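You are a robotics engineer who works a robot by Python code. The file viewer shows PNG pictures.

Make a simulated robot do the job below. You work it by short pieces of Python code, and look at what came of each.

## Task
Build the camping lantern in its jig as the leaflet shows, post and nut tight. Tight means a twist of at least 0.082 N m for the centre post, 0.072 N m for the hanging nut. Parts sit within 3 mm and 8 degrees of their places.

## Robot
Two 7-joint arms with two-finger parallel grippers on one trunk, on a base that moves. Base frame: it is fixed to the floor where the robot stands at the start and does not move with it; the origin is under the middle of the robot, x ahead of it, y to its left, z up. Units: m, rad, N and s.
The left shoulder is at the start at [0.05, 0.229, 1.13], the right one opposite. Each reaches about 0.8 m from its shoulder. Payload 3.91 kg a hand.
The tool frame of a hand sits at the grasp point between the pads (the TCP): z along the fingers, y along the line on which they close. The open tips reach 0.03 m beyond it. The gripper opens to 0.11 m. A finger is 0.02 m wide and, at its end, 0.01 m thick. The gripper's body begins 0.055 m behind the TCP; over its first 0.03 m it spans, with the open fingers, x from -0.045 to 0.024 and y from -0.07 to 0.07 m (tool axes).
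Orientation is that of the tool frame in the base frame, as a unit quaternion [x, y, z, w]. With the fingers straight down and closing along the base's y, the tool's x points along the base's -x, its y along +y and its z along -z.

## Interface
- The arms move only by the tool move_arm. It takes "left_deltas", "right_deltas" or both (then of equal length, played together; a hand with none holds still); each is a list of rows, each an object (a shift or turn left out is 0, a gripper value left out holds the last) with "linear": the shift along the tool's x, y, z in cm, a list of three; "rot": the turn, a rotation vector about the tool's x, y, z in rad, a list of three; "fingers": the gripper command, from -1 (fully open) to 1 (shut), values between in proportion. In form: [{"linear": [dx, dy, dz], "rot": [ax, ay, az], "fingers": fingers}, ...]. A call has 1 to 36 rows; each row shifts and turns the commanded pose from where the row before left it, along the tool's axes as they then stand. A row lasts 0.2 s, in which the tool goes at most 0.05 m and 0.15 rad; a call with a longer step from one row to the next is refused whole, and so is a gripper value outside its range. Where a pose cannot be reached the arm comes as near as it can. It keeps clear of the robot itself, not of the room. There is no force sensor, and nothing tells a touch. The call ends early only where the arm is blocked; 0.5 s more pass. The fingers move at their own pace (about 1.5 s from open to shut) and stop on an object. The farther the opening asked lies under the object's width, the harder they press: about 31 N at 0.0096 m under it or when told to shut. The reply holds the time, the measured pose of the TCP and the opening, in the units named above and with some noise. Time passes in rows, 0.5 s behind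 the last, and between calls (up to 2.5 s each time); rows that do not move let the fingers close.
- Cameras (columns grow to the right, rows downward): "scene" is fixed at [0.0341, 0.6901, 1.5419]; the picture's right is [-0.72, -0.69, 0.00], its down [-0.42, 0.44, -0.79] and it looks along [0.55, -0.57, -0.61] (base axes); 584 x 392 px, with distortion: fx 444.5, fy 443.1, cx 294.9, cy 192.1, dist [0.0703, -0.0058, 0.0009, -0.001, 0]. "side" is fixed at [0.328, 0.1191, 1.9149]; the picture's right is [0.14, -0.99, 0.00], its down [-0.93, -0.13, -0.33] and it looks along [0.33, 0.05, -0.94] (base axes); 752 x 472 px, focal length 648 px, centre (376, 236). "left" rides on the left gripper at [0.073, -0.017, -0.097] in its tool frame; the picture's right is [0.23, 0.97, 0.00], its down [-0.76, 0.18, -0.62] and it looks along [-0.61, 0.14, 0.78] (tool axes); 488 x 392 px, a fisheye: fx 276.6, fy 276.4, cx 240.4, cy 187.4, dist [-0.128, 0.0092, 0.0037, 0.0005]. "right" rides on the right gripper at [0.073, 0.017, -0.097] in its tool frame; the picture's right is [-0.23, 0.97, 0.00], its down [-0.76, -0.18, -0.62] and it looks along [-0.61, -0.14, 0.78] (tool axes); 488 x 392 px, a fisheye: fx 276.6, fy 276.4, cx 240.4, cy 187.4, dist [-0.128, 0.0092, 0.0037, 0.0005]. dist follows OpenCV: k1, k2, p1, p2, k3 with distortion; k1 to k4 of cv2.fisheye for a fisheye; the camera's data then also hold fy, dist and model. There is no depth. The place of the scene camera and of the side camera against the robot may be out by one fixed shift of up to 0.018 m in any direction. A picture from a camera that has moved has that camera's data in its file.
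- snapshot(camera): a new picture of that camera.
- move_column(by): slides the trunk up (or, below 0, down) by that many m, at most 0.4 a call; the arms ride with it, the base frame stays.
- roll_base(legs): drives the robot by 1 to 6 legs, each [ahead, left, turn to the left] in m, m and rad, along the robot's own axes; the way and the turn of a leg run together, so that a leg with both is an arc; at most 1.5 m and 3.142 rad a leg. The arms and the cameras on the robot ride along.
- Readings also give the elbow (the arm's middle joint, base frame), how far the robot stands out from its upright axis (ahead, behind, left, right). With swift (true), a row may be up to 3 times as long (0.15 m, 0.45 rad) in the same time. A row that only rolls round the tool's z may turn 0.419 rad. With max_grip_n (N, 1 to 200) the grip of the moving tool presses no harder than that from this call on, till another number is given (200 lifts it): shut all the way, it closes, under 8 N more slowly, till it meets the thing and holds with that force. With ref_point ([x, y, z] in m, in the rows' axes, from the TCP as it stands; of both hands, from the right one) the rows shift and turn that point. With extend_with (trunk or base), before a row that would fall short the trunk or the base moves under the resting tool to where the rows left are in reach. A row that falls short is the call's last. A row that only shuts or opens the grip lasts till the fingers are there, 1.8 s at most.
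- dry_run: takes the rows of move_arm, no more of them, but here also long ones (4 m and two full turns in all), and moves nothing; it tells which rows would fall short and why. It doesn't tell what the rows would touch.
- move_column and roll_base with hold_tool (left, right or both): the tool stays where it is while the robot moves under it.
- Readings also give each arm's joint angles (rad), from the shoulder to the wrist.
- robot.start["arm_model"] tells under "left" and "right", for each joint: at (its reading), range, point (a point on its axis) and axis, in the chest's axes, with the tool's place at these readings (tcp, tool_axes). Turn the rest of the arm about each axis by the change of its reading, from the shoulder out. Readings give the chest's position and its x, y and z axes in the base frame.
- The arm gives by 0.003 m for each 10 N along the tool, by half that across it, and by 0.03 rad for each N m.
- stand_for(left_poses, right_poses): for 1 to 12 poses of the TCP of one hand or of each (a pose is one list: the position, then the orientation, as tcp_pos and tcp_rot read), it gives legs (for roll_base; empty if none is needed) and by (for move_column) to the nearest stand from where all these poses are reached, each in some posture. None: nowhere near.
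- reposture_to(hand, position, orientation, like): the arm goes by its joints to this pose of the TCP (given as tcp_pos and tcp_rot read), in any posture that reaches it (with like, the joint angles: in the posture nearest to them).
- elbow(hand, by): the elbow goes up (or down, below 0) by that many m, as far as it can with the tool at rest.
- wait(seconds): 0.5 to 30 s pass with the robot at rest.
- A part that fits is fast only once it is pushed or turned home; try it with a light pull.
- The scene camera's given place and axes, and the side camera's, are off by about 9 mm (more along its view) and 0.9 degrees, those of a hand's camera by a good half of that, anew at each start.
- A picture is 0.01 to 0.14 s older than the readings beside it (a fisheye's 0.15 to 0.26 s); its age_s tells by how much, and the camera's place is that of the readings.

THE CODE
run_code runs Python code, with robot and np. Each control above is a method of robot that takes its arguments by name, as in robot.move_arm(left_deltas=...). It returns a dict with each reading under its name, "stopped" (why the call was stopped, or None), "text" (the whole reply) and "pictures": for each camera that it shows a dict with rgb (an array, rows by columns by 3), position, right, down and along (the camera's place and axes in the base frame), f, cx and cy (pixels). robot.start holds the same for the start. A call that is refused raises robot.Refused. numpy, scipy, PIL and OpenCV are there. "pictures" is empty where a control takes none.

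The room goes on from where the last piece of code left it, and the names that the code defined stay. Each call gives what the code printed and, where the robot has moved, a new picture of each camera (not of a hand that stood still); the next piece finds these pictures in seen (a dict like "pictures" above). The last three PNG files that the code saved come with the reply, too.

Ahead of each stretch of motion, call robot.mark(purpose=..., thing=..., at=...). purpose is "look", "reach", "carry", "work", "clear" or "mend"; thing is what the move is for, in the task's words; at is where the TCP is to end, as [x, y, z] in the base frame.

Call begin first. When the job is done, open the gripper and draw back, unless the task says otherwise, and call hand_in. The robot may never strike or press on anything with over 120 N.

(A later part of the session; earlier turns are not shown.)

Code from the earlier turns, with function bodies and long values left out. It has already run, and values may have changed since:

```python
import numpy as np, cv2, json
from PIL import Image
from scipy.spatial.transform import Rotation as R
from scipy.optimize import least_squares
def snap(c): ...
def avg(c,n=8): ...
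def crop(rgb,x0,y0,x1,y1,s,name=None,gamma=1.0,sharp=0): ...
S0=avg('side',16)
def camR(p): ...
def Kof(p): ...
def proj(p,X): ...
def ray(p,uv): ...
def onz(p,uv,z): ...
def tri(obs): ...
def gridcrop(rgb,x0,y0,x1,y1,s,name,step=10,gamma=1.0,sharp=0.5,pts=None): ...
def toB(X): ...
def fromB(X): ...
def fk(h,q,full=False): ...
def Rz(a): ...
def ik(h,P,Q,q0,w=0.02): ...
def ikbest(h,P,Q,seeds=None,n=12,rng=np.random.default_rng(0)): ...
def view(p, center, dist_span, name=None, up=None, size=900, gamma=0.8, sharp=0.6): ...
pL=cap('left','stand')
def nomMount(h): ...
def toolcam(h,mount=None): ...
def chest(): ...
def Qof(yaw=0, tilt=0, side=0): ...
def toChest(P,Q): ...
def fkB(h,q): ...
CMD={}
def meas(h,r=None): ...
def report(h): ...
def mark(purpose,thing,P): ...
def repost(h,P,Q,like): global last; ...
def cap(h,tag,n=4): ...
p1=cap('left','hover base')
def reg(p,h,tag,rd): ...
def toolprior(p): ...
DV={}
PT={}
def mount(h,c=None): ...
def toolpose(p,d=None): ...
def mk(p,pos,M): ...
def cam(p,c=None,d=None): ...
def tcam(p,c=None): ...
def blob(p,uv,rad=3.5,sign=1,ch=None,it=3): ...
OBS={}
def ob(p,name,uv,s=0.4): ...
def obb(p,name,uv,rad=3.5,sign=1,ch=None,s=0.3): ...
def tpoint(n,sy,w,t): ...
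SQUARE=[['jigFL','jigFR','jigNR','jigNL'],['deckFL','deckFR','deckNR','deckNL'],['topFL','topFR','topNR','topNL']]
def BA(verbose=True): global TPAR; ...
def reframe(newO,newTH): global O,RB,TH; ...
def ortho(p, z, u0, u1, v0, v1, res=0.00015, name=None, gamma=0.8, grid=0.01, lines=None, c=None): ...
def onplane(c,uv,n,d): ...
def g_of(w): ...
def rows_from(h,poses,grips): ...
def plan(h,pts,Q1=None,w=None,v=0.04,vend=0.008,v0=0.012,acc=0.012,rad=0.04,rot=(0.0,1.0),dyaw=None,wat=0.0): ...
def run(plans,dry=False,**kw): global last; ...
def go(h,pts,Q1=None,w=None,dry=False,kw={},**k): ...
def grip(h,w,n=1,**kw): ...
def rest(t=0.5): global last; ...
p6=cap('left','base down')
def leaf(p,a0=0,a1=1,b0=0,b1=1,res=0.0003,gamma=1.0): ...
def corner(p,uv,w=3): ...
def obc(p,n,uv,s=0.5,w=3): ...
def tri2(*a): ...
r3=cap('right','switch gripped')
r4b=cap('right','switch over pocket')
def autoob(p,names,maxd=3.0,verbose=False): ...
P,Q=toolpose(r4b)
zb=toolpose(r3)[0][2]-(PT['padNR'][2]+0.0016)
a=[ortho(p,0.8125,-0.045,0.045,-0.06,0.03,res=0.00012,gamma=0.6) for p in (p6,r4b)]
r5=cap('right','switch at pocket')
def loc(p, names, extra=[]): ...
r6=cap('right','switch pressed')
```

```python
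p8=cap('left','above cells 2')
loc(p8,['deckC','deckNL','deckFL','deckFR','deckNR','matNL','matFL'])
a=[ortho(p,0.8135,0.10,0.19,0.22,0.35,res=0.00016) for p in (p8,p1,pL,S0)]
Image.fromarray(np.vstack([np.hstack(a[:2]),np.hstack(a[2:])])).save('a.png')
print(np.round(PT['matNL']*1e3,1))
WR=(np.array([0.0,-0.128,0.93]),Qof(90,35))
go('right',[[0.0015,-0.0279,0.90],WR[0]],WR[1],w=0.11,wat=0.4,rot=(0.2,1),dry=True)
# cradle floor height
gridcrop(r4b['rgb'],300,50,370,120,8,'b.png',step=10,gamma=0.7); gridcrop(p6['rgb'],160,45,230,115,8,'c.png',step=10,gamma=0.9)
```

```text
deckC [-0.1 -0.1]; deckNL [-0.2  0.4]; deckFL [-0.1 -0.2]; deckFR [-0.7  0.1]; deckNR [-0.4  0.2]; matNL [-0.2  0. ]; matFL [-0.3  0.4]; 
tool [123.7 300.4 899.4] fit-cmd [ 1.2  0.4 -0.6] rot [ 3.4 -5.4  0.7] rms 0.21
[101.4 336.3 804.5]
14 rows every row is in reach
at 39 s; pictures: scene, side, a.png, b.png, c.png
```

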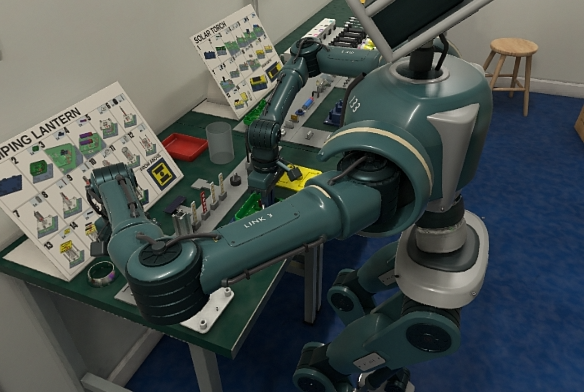

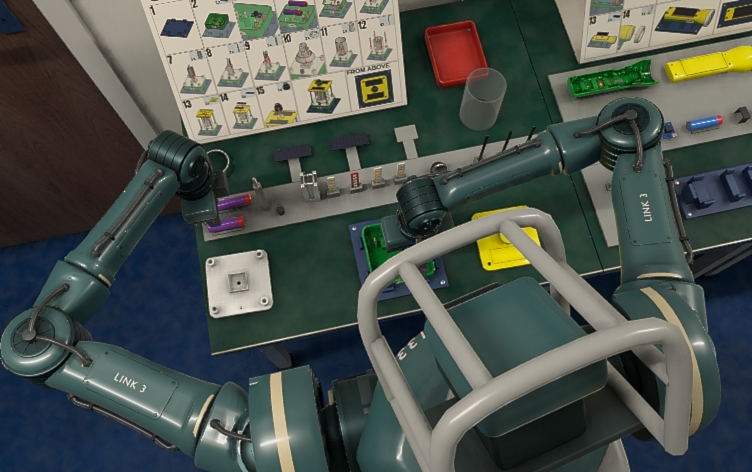

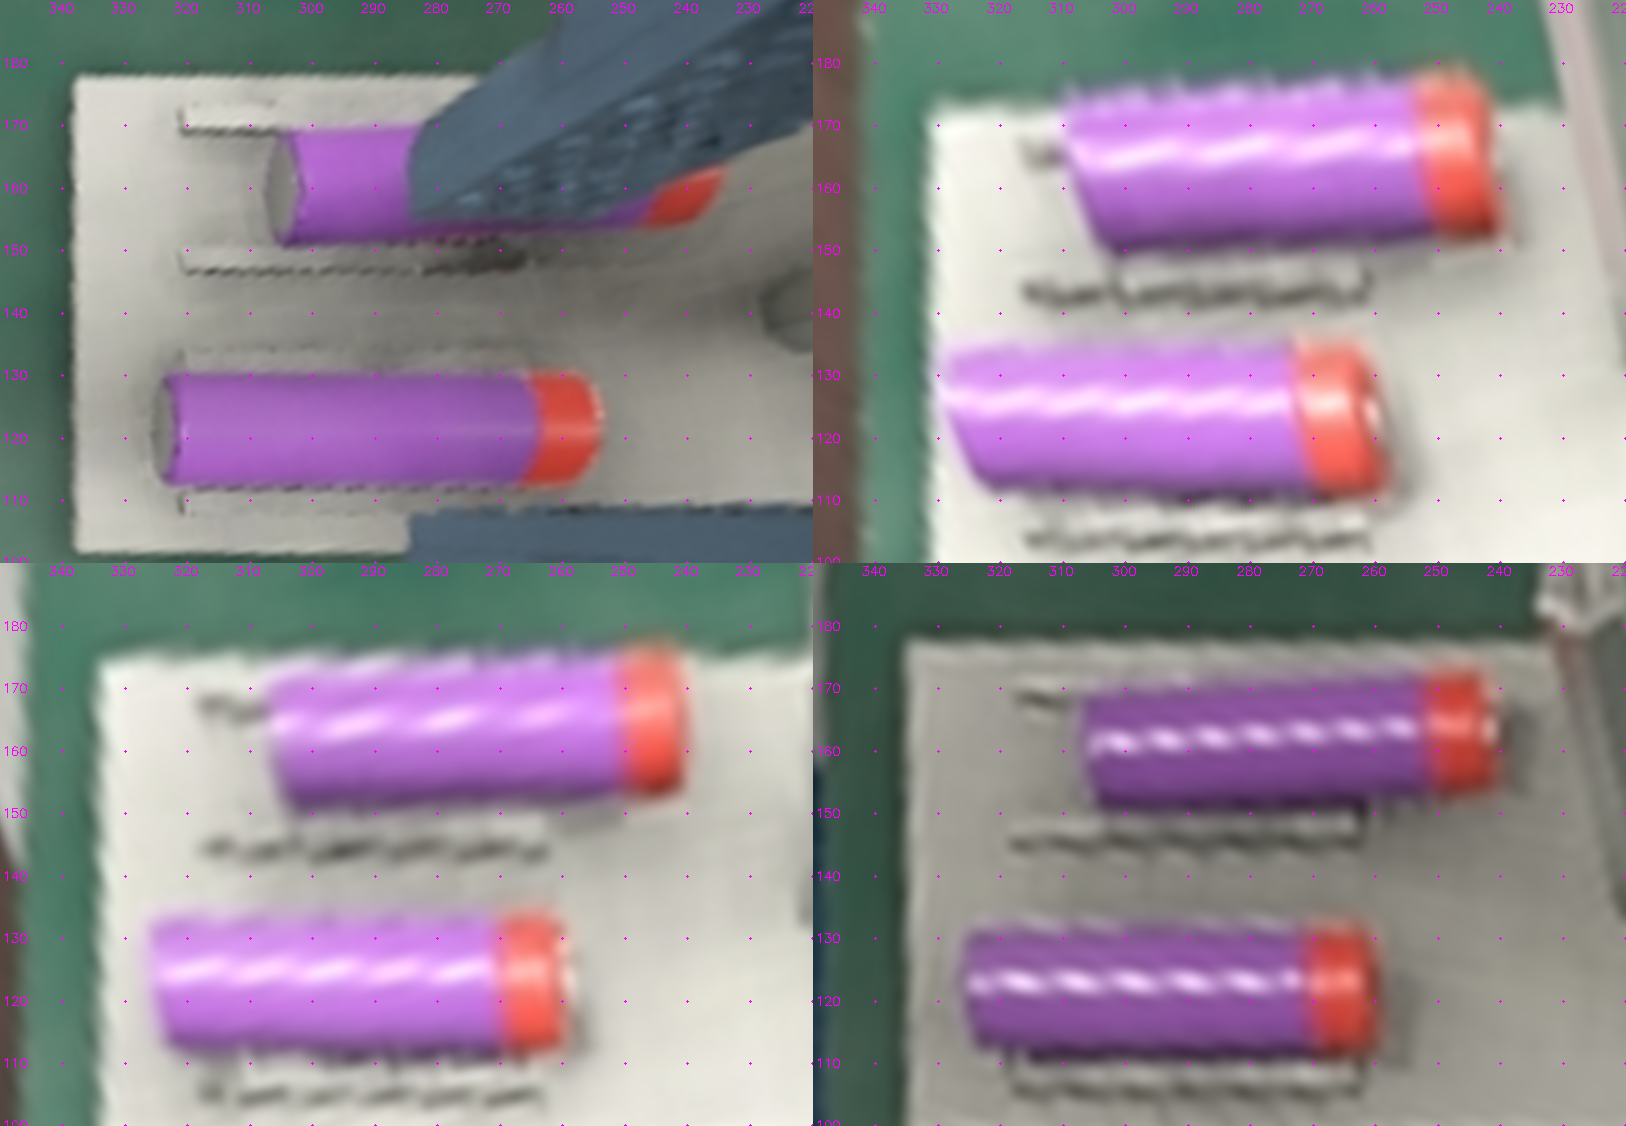

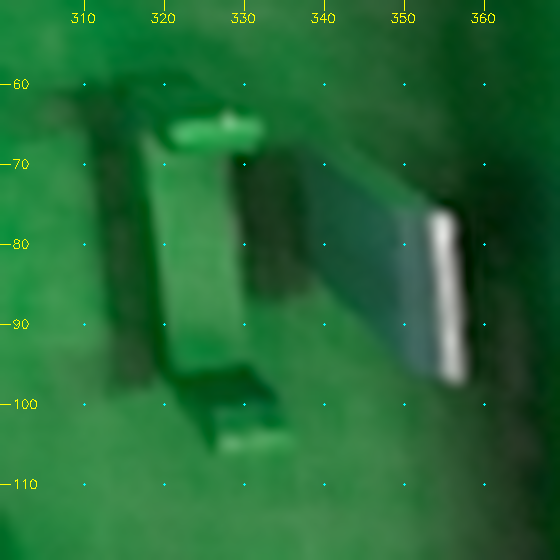

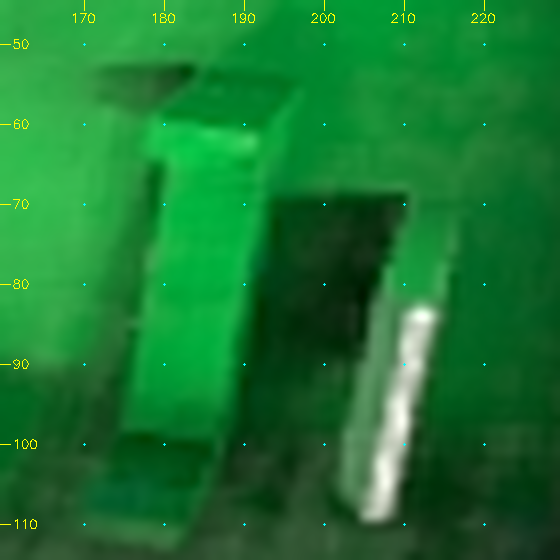

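```python
tri2((r4b,(325.5,95.7)),(p6,(181,99)))
print(onz(cam(r4b),[(337.5,67),(337.5,83)],0.8118)*1e3, onz(cam(p6),[(91.5,60),(90.5,81)],0.8118)*1e3)
mark('clear','switch board',WR[0])
grip('right',0.0135)
pr=plan('right',[[0.0015,-0.0279,0.90],WR[0]],WR[1],w=0.11,wat=0.4,rot=(0.2,1),rad=0.02)
run({'right':pr})
mark('reach','battery cell',[0.1205,0.2975,0.8395])
go('left',[[0.1205,0.2975,0.8395]],Qof(-90),v=0.02,vend=0.005)
grip('left',0)
rest()
p9=cap('left','cell gripped'); r7=cap('right','watch')
gridcrop(r7['rgb'],60,30,420,260,4,'a.png',step=20,gamma=0.65,pts=proj(cam(r7),[PT[n] for n in SQUARE[0]+['stud2','plusN2']]))
gridcrop(p9['rgb'],160,20,340,240,6,'b.png',step=10,gamma=0.8)
```

```text
[-15.2  24.3 817.8] [array([-0. , -0.2]), array([-0.1,  0.3])]
[[-31.0639  36.1755 811.8   ]
 [-20.352   34.8215 811.8   ]] [[-30.831  -31.3248 811.8   ]
 [-18.1648 -30.8046 811.8   ]]
right t 39.1 cmd [ 0.0015 -0.0279  0.8435] meas-cmd mm [ 1.8 -0.2  2.5] rot mrad [-3. -8.  3.] w 0.0137 q [1.492, 0.312, -1.824, 1.943, 1.391, -1.346, 1.669] stopped None
right t 42.9 cmd [ 0.    -0.128  0.93 ] meas-cmd mm [-1.3  1.5  0.4] rot mrad [ 0. -2.  2.] w 0.1103 q [1.52, 1.075, -1.714, 2.267, 1.695, -0.881, -0.473] stopped None
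left t 44.3 cmd [0.1205 0.2975 0.8395] meas-cmd mm [ 1.9  0.4 -0.1] rot mrad [ 3. -5. -1.] w 0.0305 q [1.412, 1.011, -1.688, 1.688, 1.45, -1.332, -0.883] stopped None
left t 44.9 cmd [0.1205 0.2975 0.8395] meas-cmd mm [1.7 0.3 0.1] rot mrad [ 3. -5. -1.] w 0.0267 q [1.412, 1.012, -1.688, 1.688, 1.452, -1.332, -0.883] stopped None
at 45 s; pictures: scene, right, left, side, a.png, b.png
```

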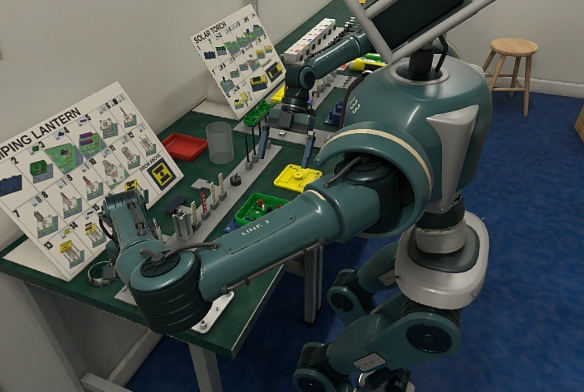

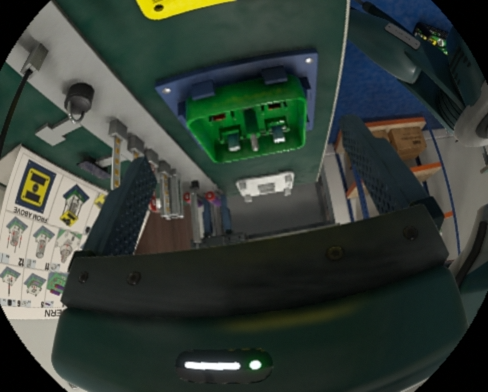

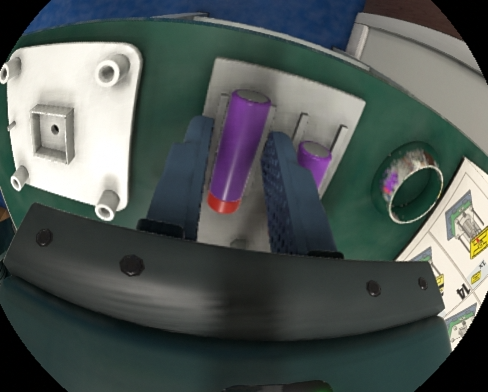

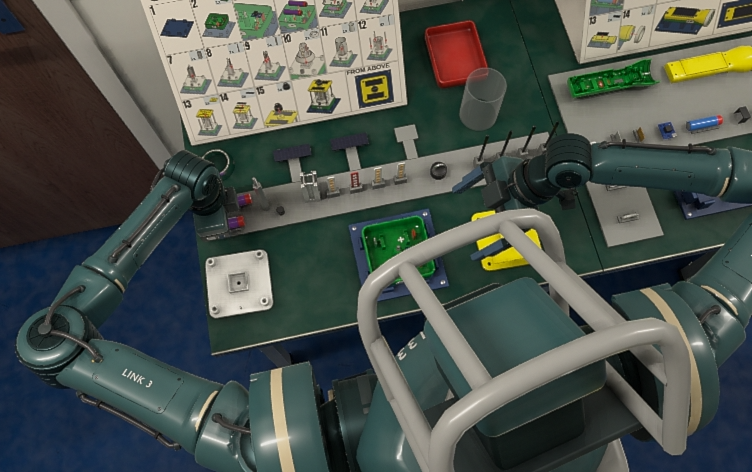

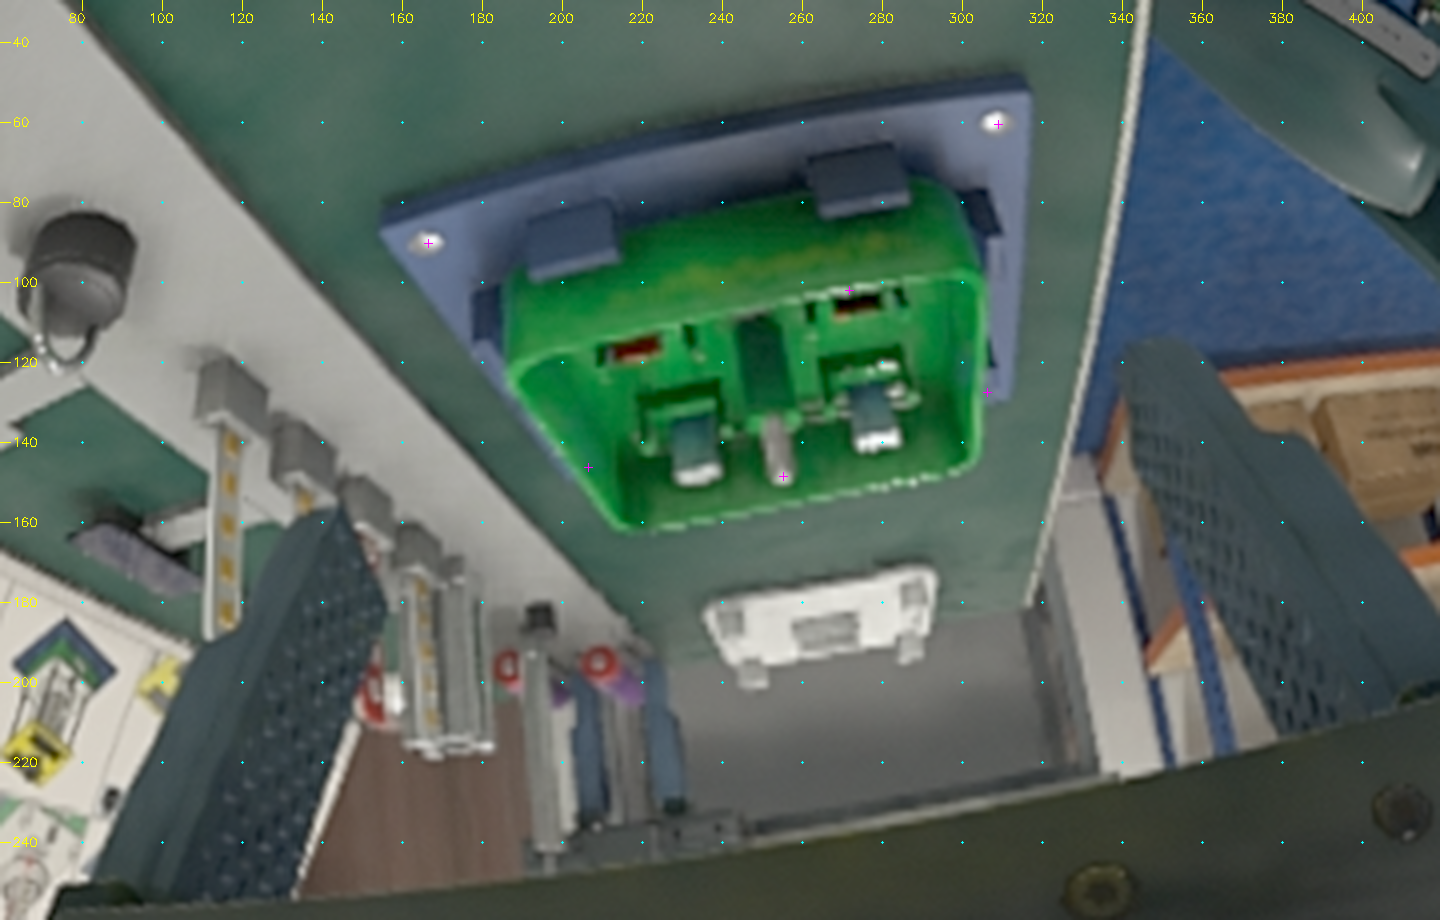

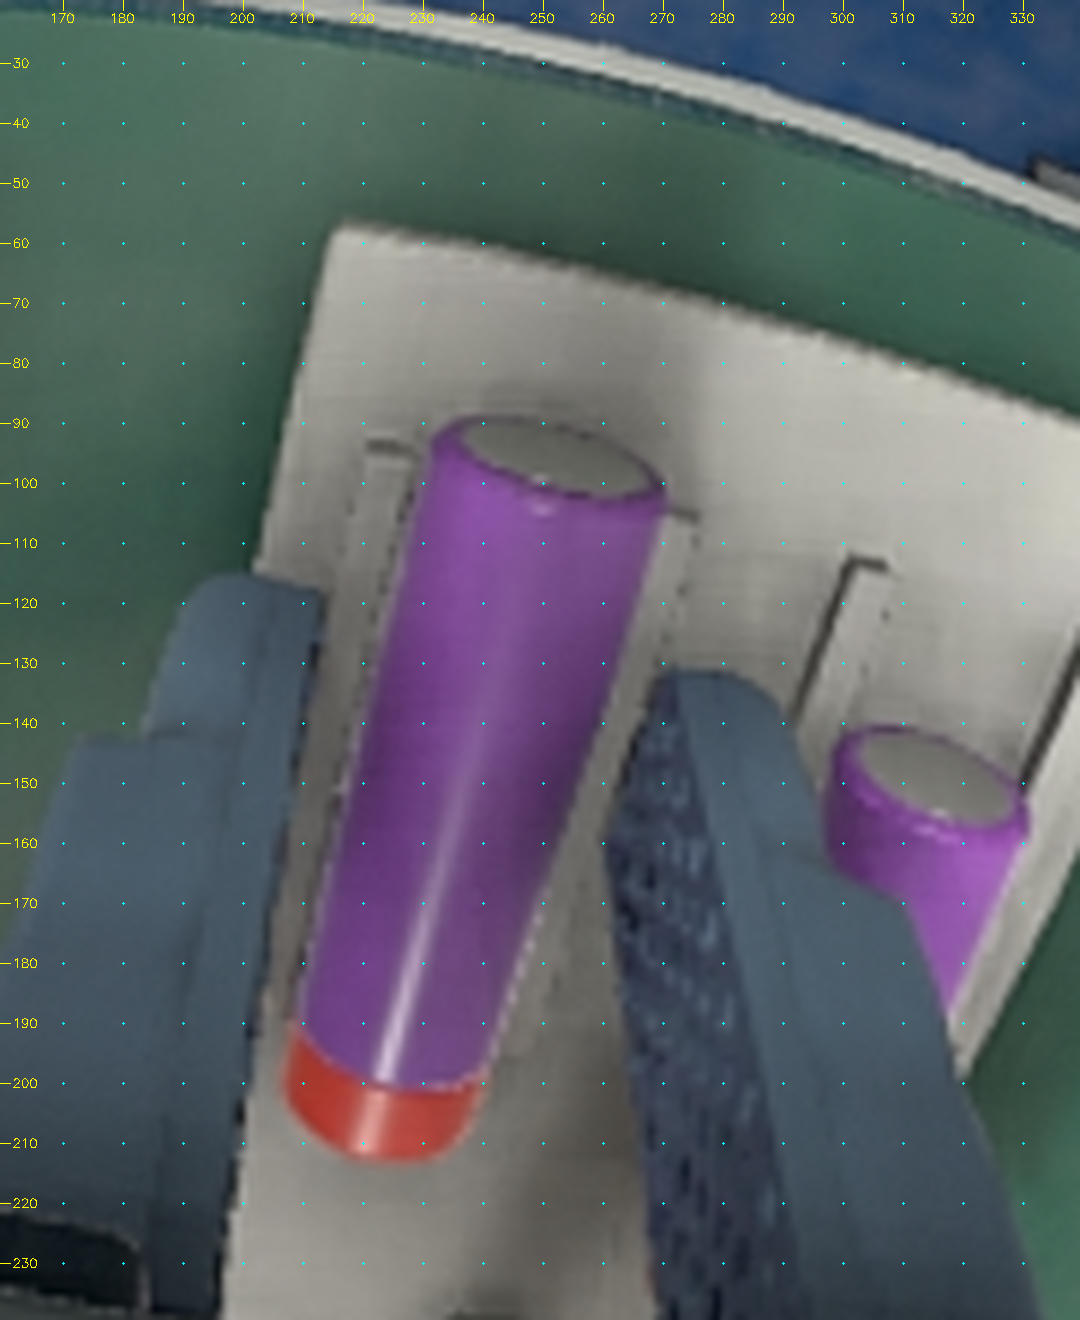

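```python
autoob(r7,['jigNR','jigFR','topFL']); ob(r7,'stud2',(255.2,149.3),0.6); ob(r7,'led4',(114.7,188.3),0.7); ob(r7,'led1',(165.5,216),0.9)
autoob(p9,['deckC','deckFL','deckFR','matNL','matFL','leafBL'])
BA()
for n in ['matNL','matFL','matNR','deckC','deckFL','jigNR','jigNL','stud2','plusN2','led4','padNR','t1R']: print(n,np.round(PT[n]*1e3,1))
P,Q=toolpose(p9); print(P)
tp=[P+Q@np.array([x,y,0.03]) for x in(-0.0095,0.0095) for y in(-0.0145,0.0145)]
gridcrop(r7['rgb'],175,175,245,245,14,'a.png',step=10,gamma=0.65,pts=proj(cam(r7),tp))
tri2((p9,(302.3,114.6)),(p8,(278,85.3)),(p1,(305,198.5)))
c=tri2((p9,(250.5,95.7)),(p8,(241.3,70.3)))
gridcrop(p8['rgb'],210,40,330,130,10,'b.png',step=10,gamma=1)
```

```text
jigNR [-1.  -0.6]; jigFR [ 0.4 -0.5]; topFL [ 0.3 -0. ]; 
deckC [-0.1 -1.1]; deckFL [ 0.1 -1.5]; deckFR [-0.5 -0. ]; matNL [ 0.7 -0.7]; matFL [ 0.3 -0.6]; leafBL [0.6 0.5]; 
cost 91.88593750765823 438
left [ -8.3   0.9   6.8 -10.7  -1.9 -12.1] [0.3 0.2 0.6 1.2 1.7 1.1]
right [ 1.  -1.7 -3.1 -3.   1.3 -1.2] [0.3 0.2 0.6 1.2 1.6 1.3]
side [-2.9  5.  -2.7  9.  -1.5 -5.2] [3.6 3.7 2.1 3.  3.3 1.3]
scene [  4.3  12.7  -1.4   6.9  -9.6 -14.7] [3.1 1.7 3.6 2.4 3.5 1.7]
tool [ 23.5  46.2 -64.7  25.3   9.5   1.2  29.9]
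tool rms [0.65, 0.34]
0 left stand rms 0.16 [ 0.2 -0.2 -0.4  0.5  1.3 -0.6] []
1 right stand rms 0.2 [ 0.2  0.2 -0.2 -0.1  0.5 -0. ] []
2 left hover base rms 0.24 [ 0.9  0.1  0.2  0.5 -1.9  0.4] []
3 side start rms 0.23 [] []
4 scene start rms 0.24 [] []
5 left start rms 0.05 [-0.2 -0.  -0.1 -0.   0.5 -0.2] []
7 left above wall rms 0.2 [-0.1  0.2  1.1  0.2 -0.  -0.1] []
8 left base gripped rms 0.27 [-0.3  0.  -0.3 -0.1  0.3 -0.4] []
9 left base over jig rms 0.31 [-0.5 -0.7 -0.  -0.3  0.   0.4] []
10 right base over jig rms 0.07 [ 0.   0.  -0.1 -0.1 -0.1  0.1] []
12 left base down rms 0.35 [-0.1 -0.4  0.7 -0.3  0.3 -0.1] []
13 left above cells rms 0.22 [-0.   0.  -0.2 -0.  -0.2 -0.9] []
14 right on way to switch rms 0.33 [ 0.   0.  -0.1 -0.1  0.  -0.3] []
15 right above switch rms 0.34 [ 0.1  0.2 -0.   0.7  0.1  0.5] []
16 right switch gripped rms 0.24 [ 0.2 -0.2  0.1 -0.1 -0.1 -0.5] []
17 right switch over pocket rms 0.25 [-0.2  0.2 -0.6 -0.8 -0.   0.5] []
18 right switch at pocket rms 0.25 [ 0.2  0.2 -0.3 -0.7 -0.2  0.3] []
19 right switch pressed rms 0.31 [-0.   0.7 -0.2 -0.4 -0.1 -0.7] []
20 left above cells 2 rms 0.16 [ 0.2  0.1 -0.   0.2 -0.1  0.2] []
21 left cell gripped rms 0.14 [-0.  -0.4 -0.1  0.2  0.1  0.7] []
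22 right watch rms 0.79 [-0.2 -0.2  0.4 -0.4 -0.2  0.6] []
matNL [101.4 336.3 804.4]
matFL [181.4 336.7 804.5]
matNR [ 102.1 -334.2  804.4]
deckC [  9.7 286.6 808.2]
deckFL [ 54.8 327.8 821.4]
jigNR [-65.3 -64.7 808.7]
jigNL [-65.4  67.6 808.8]
stud2 [  0.2   2.2 856.3]
plusN2 [-25.5  -9.7 812.6]
led4 [139.4 -35.2 884.3]
padNR [222.9 -89.6 801.3]
t1R [181.3 -78.9 804.6]
[0.1215 0.2975 0.8391]
[144.1 319.  790.3] [array([-14.6, -14.5]), array([-8.5, -9.4]), array([-9.4, 11.1])]
[121.1 323.  811.2] [array([-0.1,  0. ]), array([ 0.1, -0. ])]
at 45 s; pictures: a.png, b.png
```

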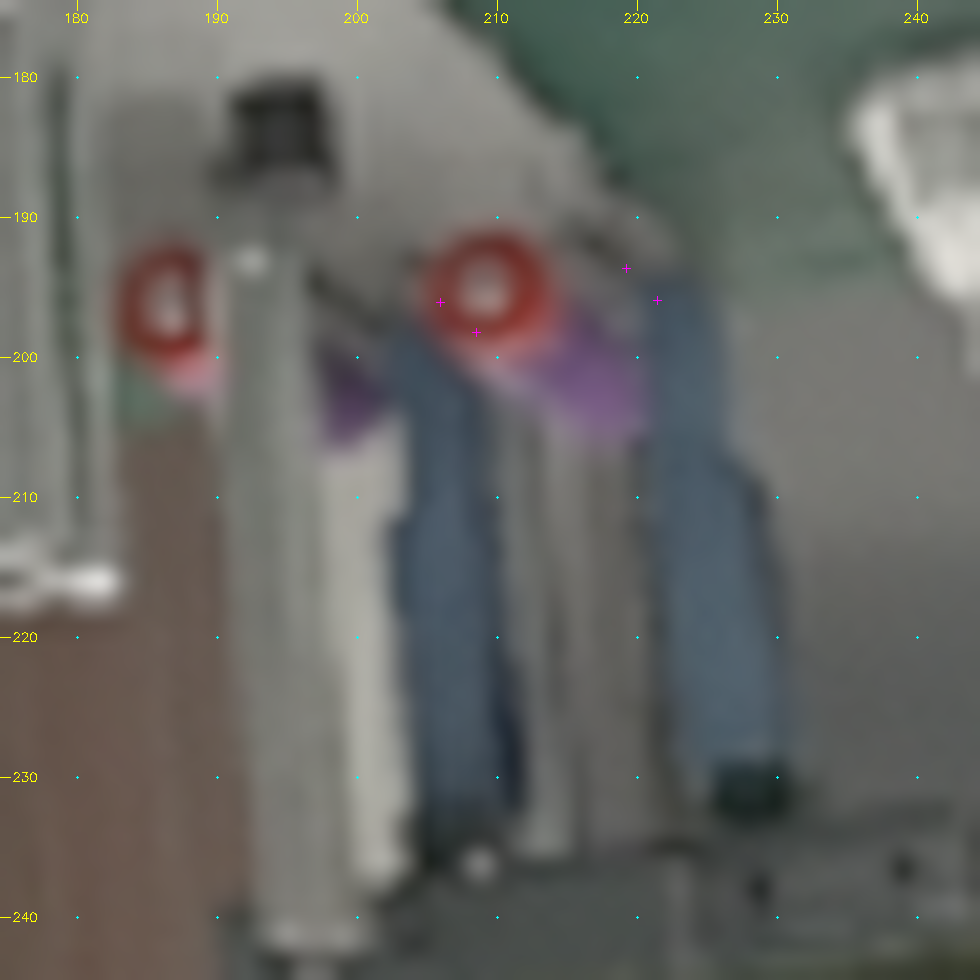

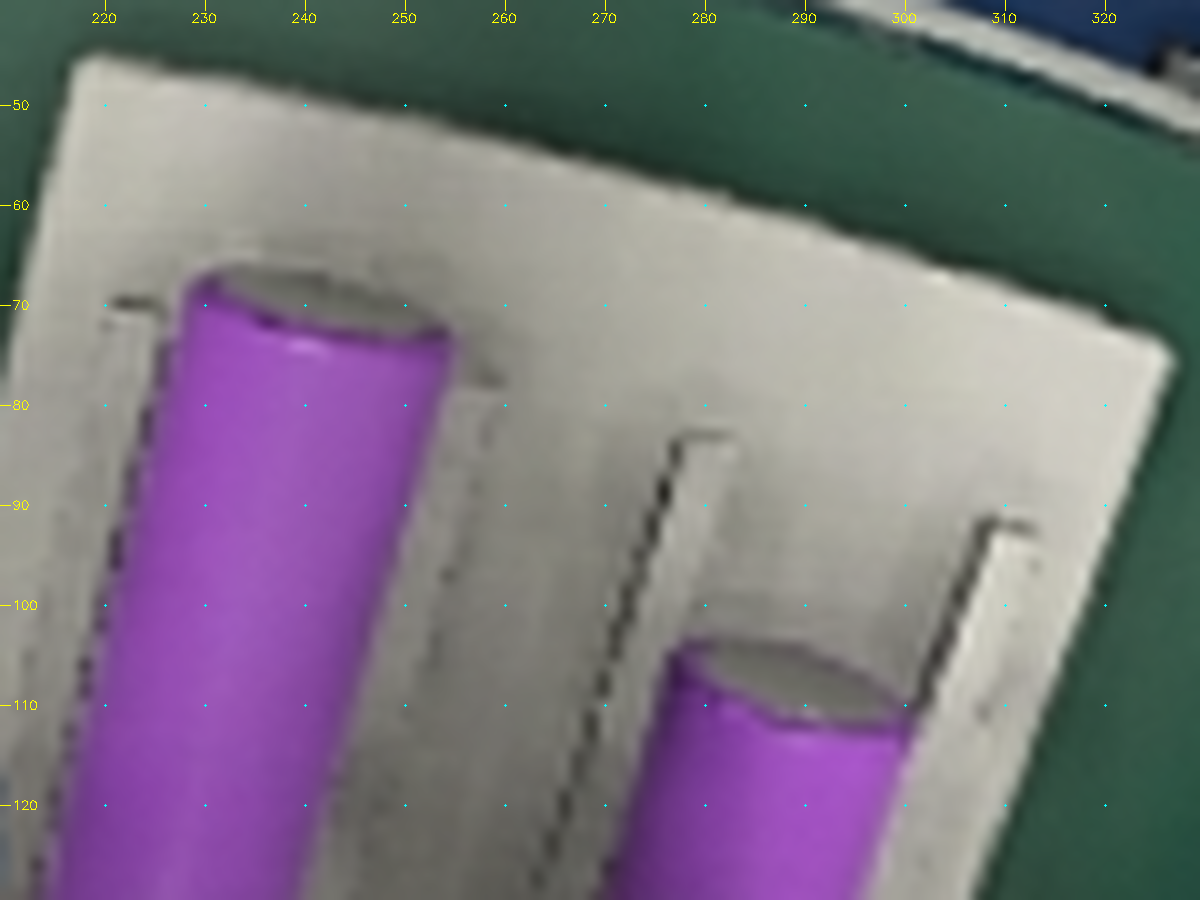

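```python
for n in('led4','led1'): OBS.pop((r7['id'],n))
BA(False)
print(onplane(cam(r7),[(209.3,194.9)],[0,1,0],0.2575)*1e3,onplane(cam(r7),[(223.5,193.5)],[0,1,0],0.288)*1e3)
tri2((p9,(302.3,114.6)),(p8,(277.8,84)))
mark('mend','battery cell',[0.1200,0.2975,0.8418])
grip('left',0.031)
go('left',[[0.1200,0.2975,0.8418]],Qof(-90))
grip('left',0)
rest()
p10=cap('left','cell gripped 2')
gridcrop(p10['rgb'],160,60,340,240,6,'b.png',step=10,gamma=0.8)
```

```text
[[120.5013 257.5    817.2263]] [[ 98.2359 288.     810.3631]]
[148.  319.2 809. ] [array([-0.5,  0.3]), array([ 0.3, -0.2])]
left t 46.0 cmd [0.1205 0.2975 0.8395] meas-cmd mm [1.8 0.4 0.1] rot mrad [ 3. -5. -1.] w 0.031 q [1.412, 1.012, -1.688, 1.689, 1.452, -1.332, -0.883] stopped None
left t 46.6 cmd [0.12   0.2975 0.8418] meas-cmd mm [ 1.4 -0.8  1.5] rot mrad [ 3. -5. -1.] w 0.031 q [1.417, 1.014, -1.684, 1.691, 1.454, -1.339, -0.883] stopped None
left t 47.4 cmd [0.12   0.2975 0.8418] meas-cmd mm [ 1.4 -0.8  1.6] rot mrad [ 3. -5. -1.] w 0.017 q [1.417, 1.014, -1.684, 1.691, 1.454, -1.339, -0.883] stopped None
at 48 s; pictures: scene, left, side, b.png
```

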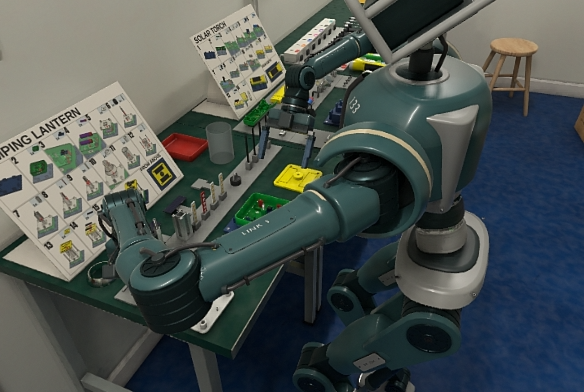

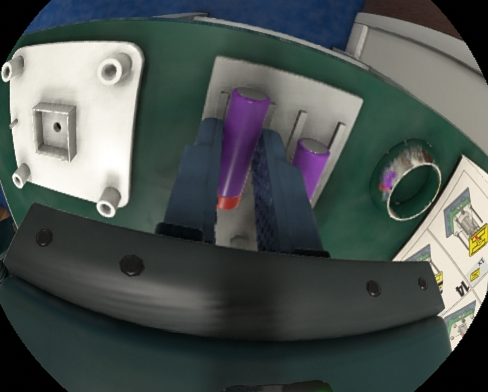

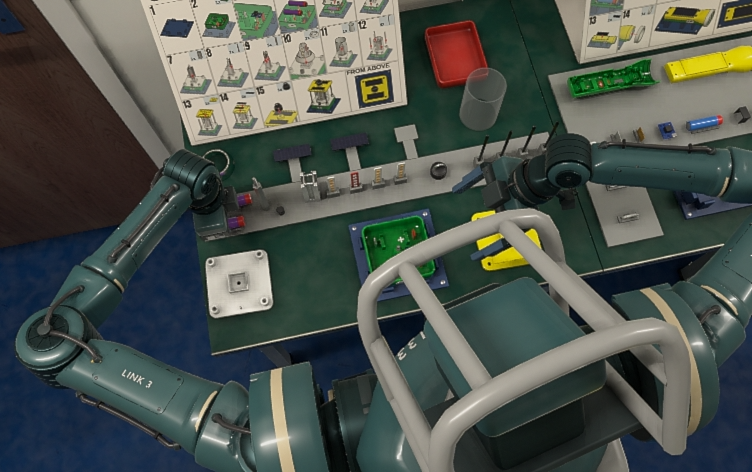

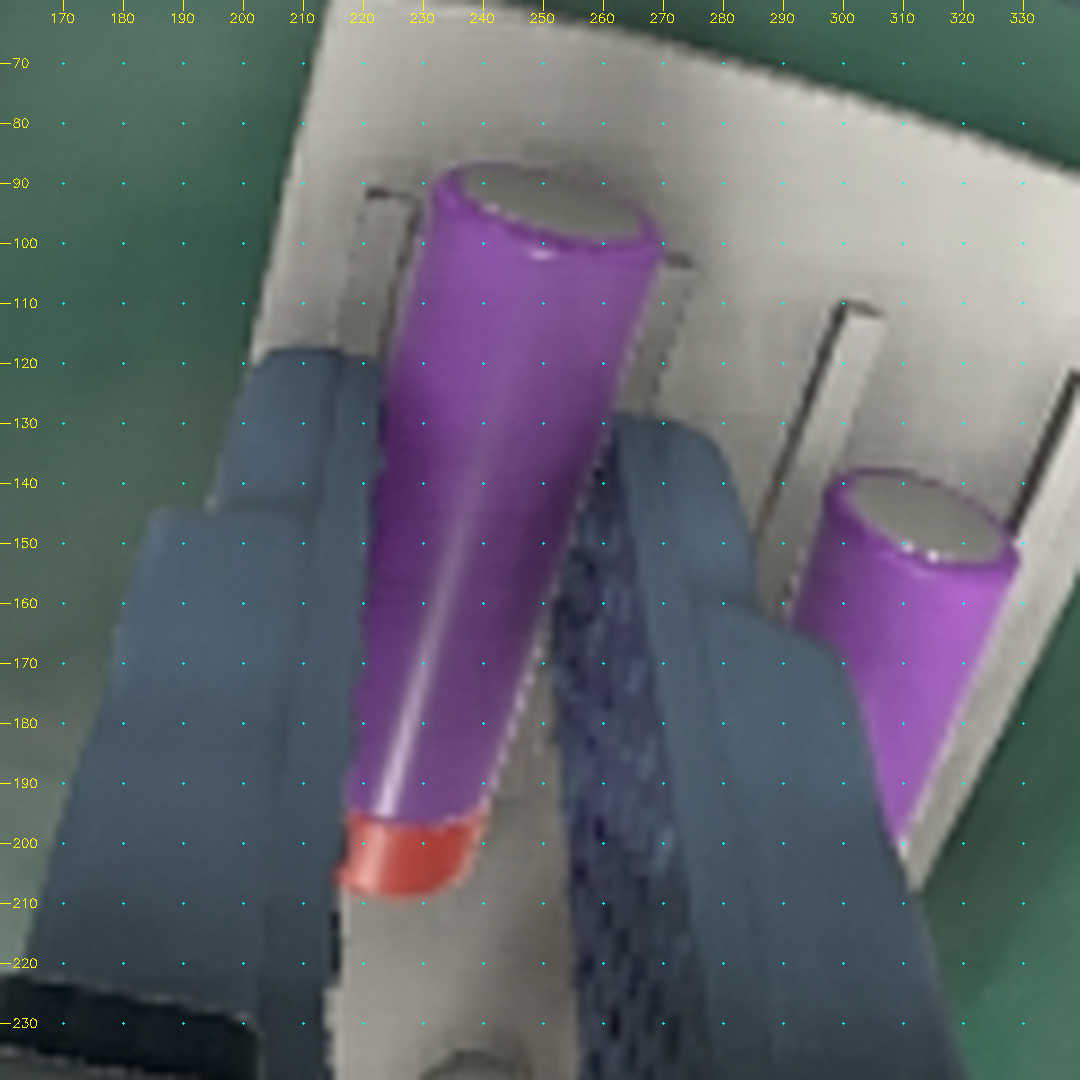

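```python
loc(p10,['deckC','deckFL','deckFR','matNL','matFL','leafBL'])
print(onplane(tcam(p10),[(250.3,93.3)],[0,0,1],0.0265)*1e3)
bb=np.array([-0.0065,0,0.0265]); Qn=Qof(-90,0,-6)
C=np.array([-0.0256,0.0020,0.849]); T=C-Qn@bb; print(T)
mark('carry','battery cell',T-[0,0,0.022])
go('left',[[0.1200,0.2975,0.91],[T[0],T[1],0.91],T],Qn,rad=0.03,rot=(0.15,0.85))
rest()
p11=cap('left','cell over cradle'); r8=cap('right','watch cell')
loc(p11,['jigNL','jigFL','deckC'])
gridcrop(p11['rgb'],120,10,380,240,5,'a.png',step=10,gamma=0.8,pts=proj(cam(p11),[PT[n] for n in SQUARE[0]+['stud2']]))
gridcrop(r8['rgb'],200,80,330,200,9,'b.png',step=10,gamma=0.7)
```

```text
deckC [-0.3 -0.2]; deckFL [-0.7 -0.3]; deckFR [-0.8  0.3]; matNL [ 0.3 -1. ]; matFL [-0.6 -0.3]; leafBL [-0.8  0.3]; 
tool [121.4 297.3 842.2] fit-cmd [ 1.4 -0.2  0.4] rot [ 3.6 -5.2  0.2] rms 0.4
[[27.0256 -0.9827 26.5   ]]
[-0.0284  0.0085  0.8754]
left t 51.0 cmd [-0.0284  0.0085  0.8754] meas-cmd mm [-1.7 -1.8 -0.3] rot mrad [ 3. -1. -0.] w 0.017 q [1.468, 0.342, -1.737, 2.143, 1.278, -1.485, 0.25] stopped None
jigNL [ 1.7 -0.5]; jigFL [ 0.6 -0.4]; 
tool [-29.6   7.1 875.2] fit-cmd [-1.2 -1.4 -0.1] rot [ 4.3  0.2 -3.2] rms 0.2
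at 51 s; pictures: scene, left, side, a.png, b.png
```

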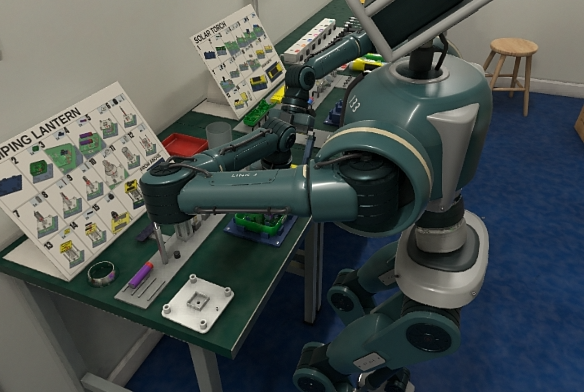

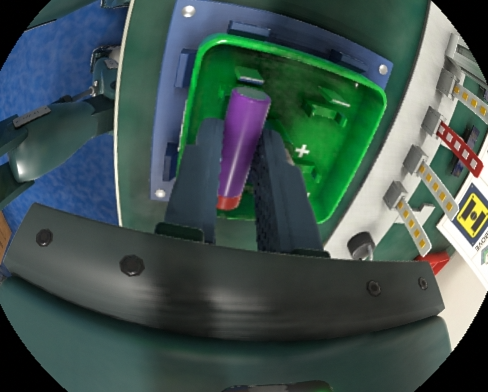

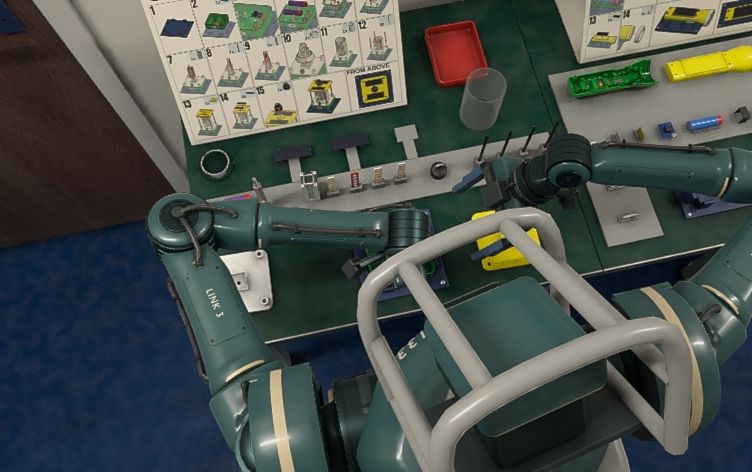

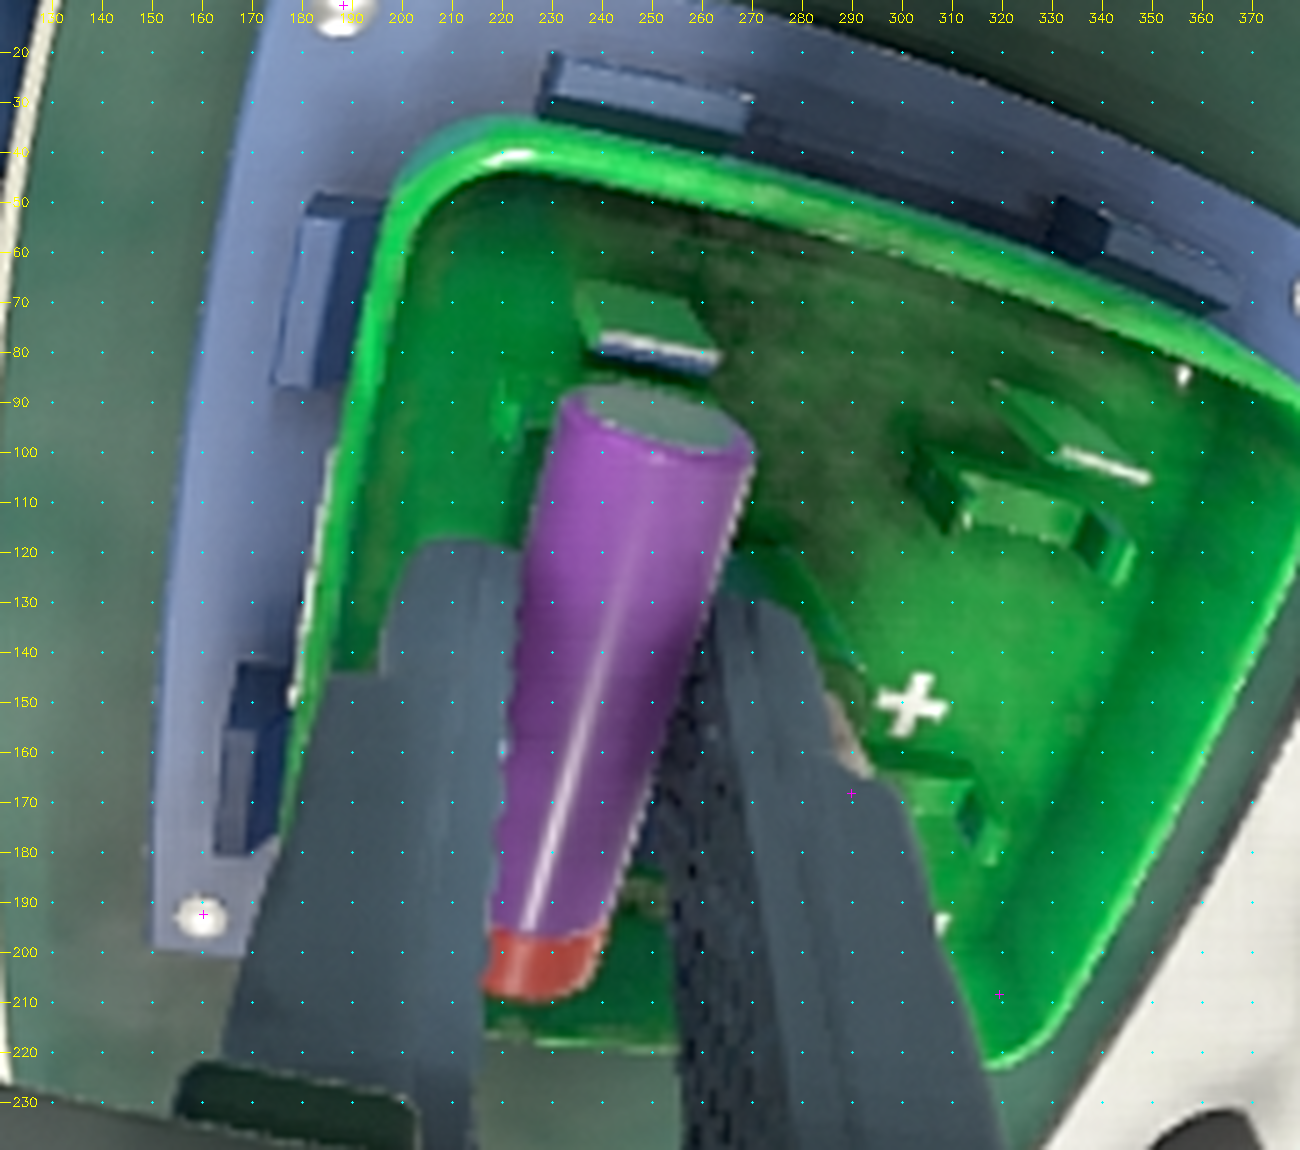

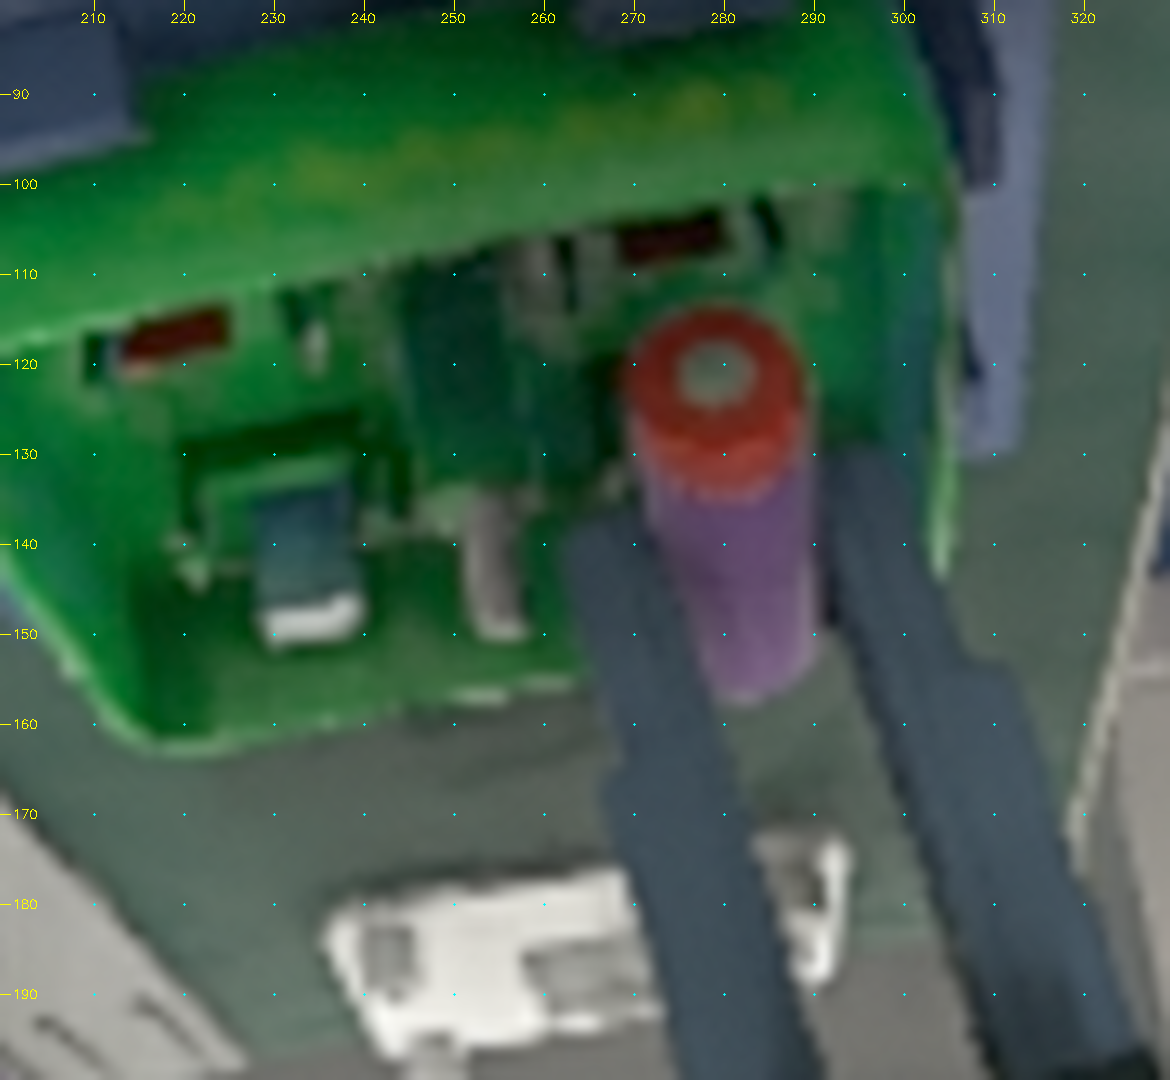

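```python
autoob(p11,['jigNL','jigFL','jigNR']); obb(p11,'plusF2',(302,150.3),9,1,0); autoob(r8,['jigNR','jigFR','topFL']); ob(r8,'stud2',(255.2,149.3),0.6)
ob(r8,'cFL',(234.3,148.8),0.6); ob(p11,'cFL',(340.7,102.7),0.5); ob(r4b,'cFL',(357.4,165),0.6)
ob(p11,'cNL',(251.3,79.0),0.5); ob(r4b,'cNL',(355.5,86.3),0.5); ob(p6,'cNL',(209,96),0.6); ob(r7,'cNL',(279,140),0.8)
PT['plusF2']=PT['plusN2']+[0.052,0,0]
BA(False)
for n in ['cFL','cNL','stud2','plusN2']: print(n,np.round(PT[n]*1e3,1))
print(onz(cam(p11),OBS[(p11['id'],'plusF2')][0],PT['plusN2'][2])*1e3)
def cellfit(pl,ul,pr,ur,L=0.065):
    s=least_squares(lambda X:np.r_[proj(cam(pl),X+[0,L/2,0])[0]-ul,proj(cam(pr),X-[0,L/2,0])[0]-ur],[0,0,0.85],x_scale=1e-3)
    P,Q=toolpose(pl); print('cell',s.x*1e3,s.fun,'in tool',Q.T@(s.x-P)*1e3,'fit-cmd',(P-pl['cmd'][0])*1e3); return s.x
Cm=cellfit(p11,(251,93.2),r8,(279.2,121.0))
```

```text
jigNL [0.4 0. ]; jigFL [-0.  -0.2]; jigNR [-0.5  0.7]; 
jigNR [-0.1 -0.1]; jigFR [ 0.7 -0.4]; topFL [0.4 0.2]; 
cFL [ 26.7  37.7 834.8]
cNL [-25.7  37.7 835.4]
stud2 [  0.5   2.2 856.1]
plusN2 [-25.3  -9.6 812.4]
[[ 26.5429  -9.7852 812.3671]]
cell [-26.9847   1.7021 847.9854] [ 0.0807  0.0083  0.1503 -0.0709] in tool [-5.6401 -0.4648 27.0165] fit-cmd [-0.9555 -1.277  -0.4258]
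at 51 s; pictures: none, as the robot has not moved
```

```python
P=CMD['left'][0]+[0.0011,0.0004,0]
go('left',[P-[0,0,0.003],P-[0,0,0.0245]],v=0.005,v0=0.003,vend=0.002,rad=0.001)
rest(); report('left')
p12=cap('left','cell pressed'); r9=cap('right','watch cell')
loc(p12,['jigNL','jigFL','jigNR'])
gridcrop(p12['rgb'],120,10,380,240,5,'a.png',step=10,gamma=0.8,pts=proj(cam(p12),[PT[n] for n in SQUARE[0]+['stud2','cNL','cFL']]))
gridcrop(r9['rgb'],200,80,330,200,9,'b.png',step=10,gamma=0.7)
```

```text
left t 53.0 cmd [-0.0273  0.0089  0.8509] meas-cmd mm [-0.9 -1.  15.5] rot mrad [ -0. -37.  -4.] w 0.017 q [1.45, 0.342, -1.759, 2.145, 1.216, -1.477, 0.262] stopped None
left t 53.5 cmd [-0.0273  0.0089  0.8509] meas-cmd mm [-0.9 -1.  15.5] rot mrad [ -1. -37.  -2.] w 0.017 q [1.45, 0.34, -1.759, 2.145, 1.215, -1.478, 0.265] stopped None
jigNL [2.2 0.3]; jigFL [ 0.4 -0.5]; jigNR [ 1.5 -0.2]; 
tool [-28.4   7.9 866.5] fit-cmd [-1.2 -1.  15.6] rot [  0.1 -37.4  -0.5] rms 0.34
at 54 s; pictures: scene, left, side, a.png, b.png
```

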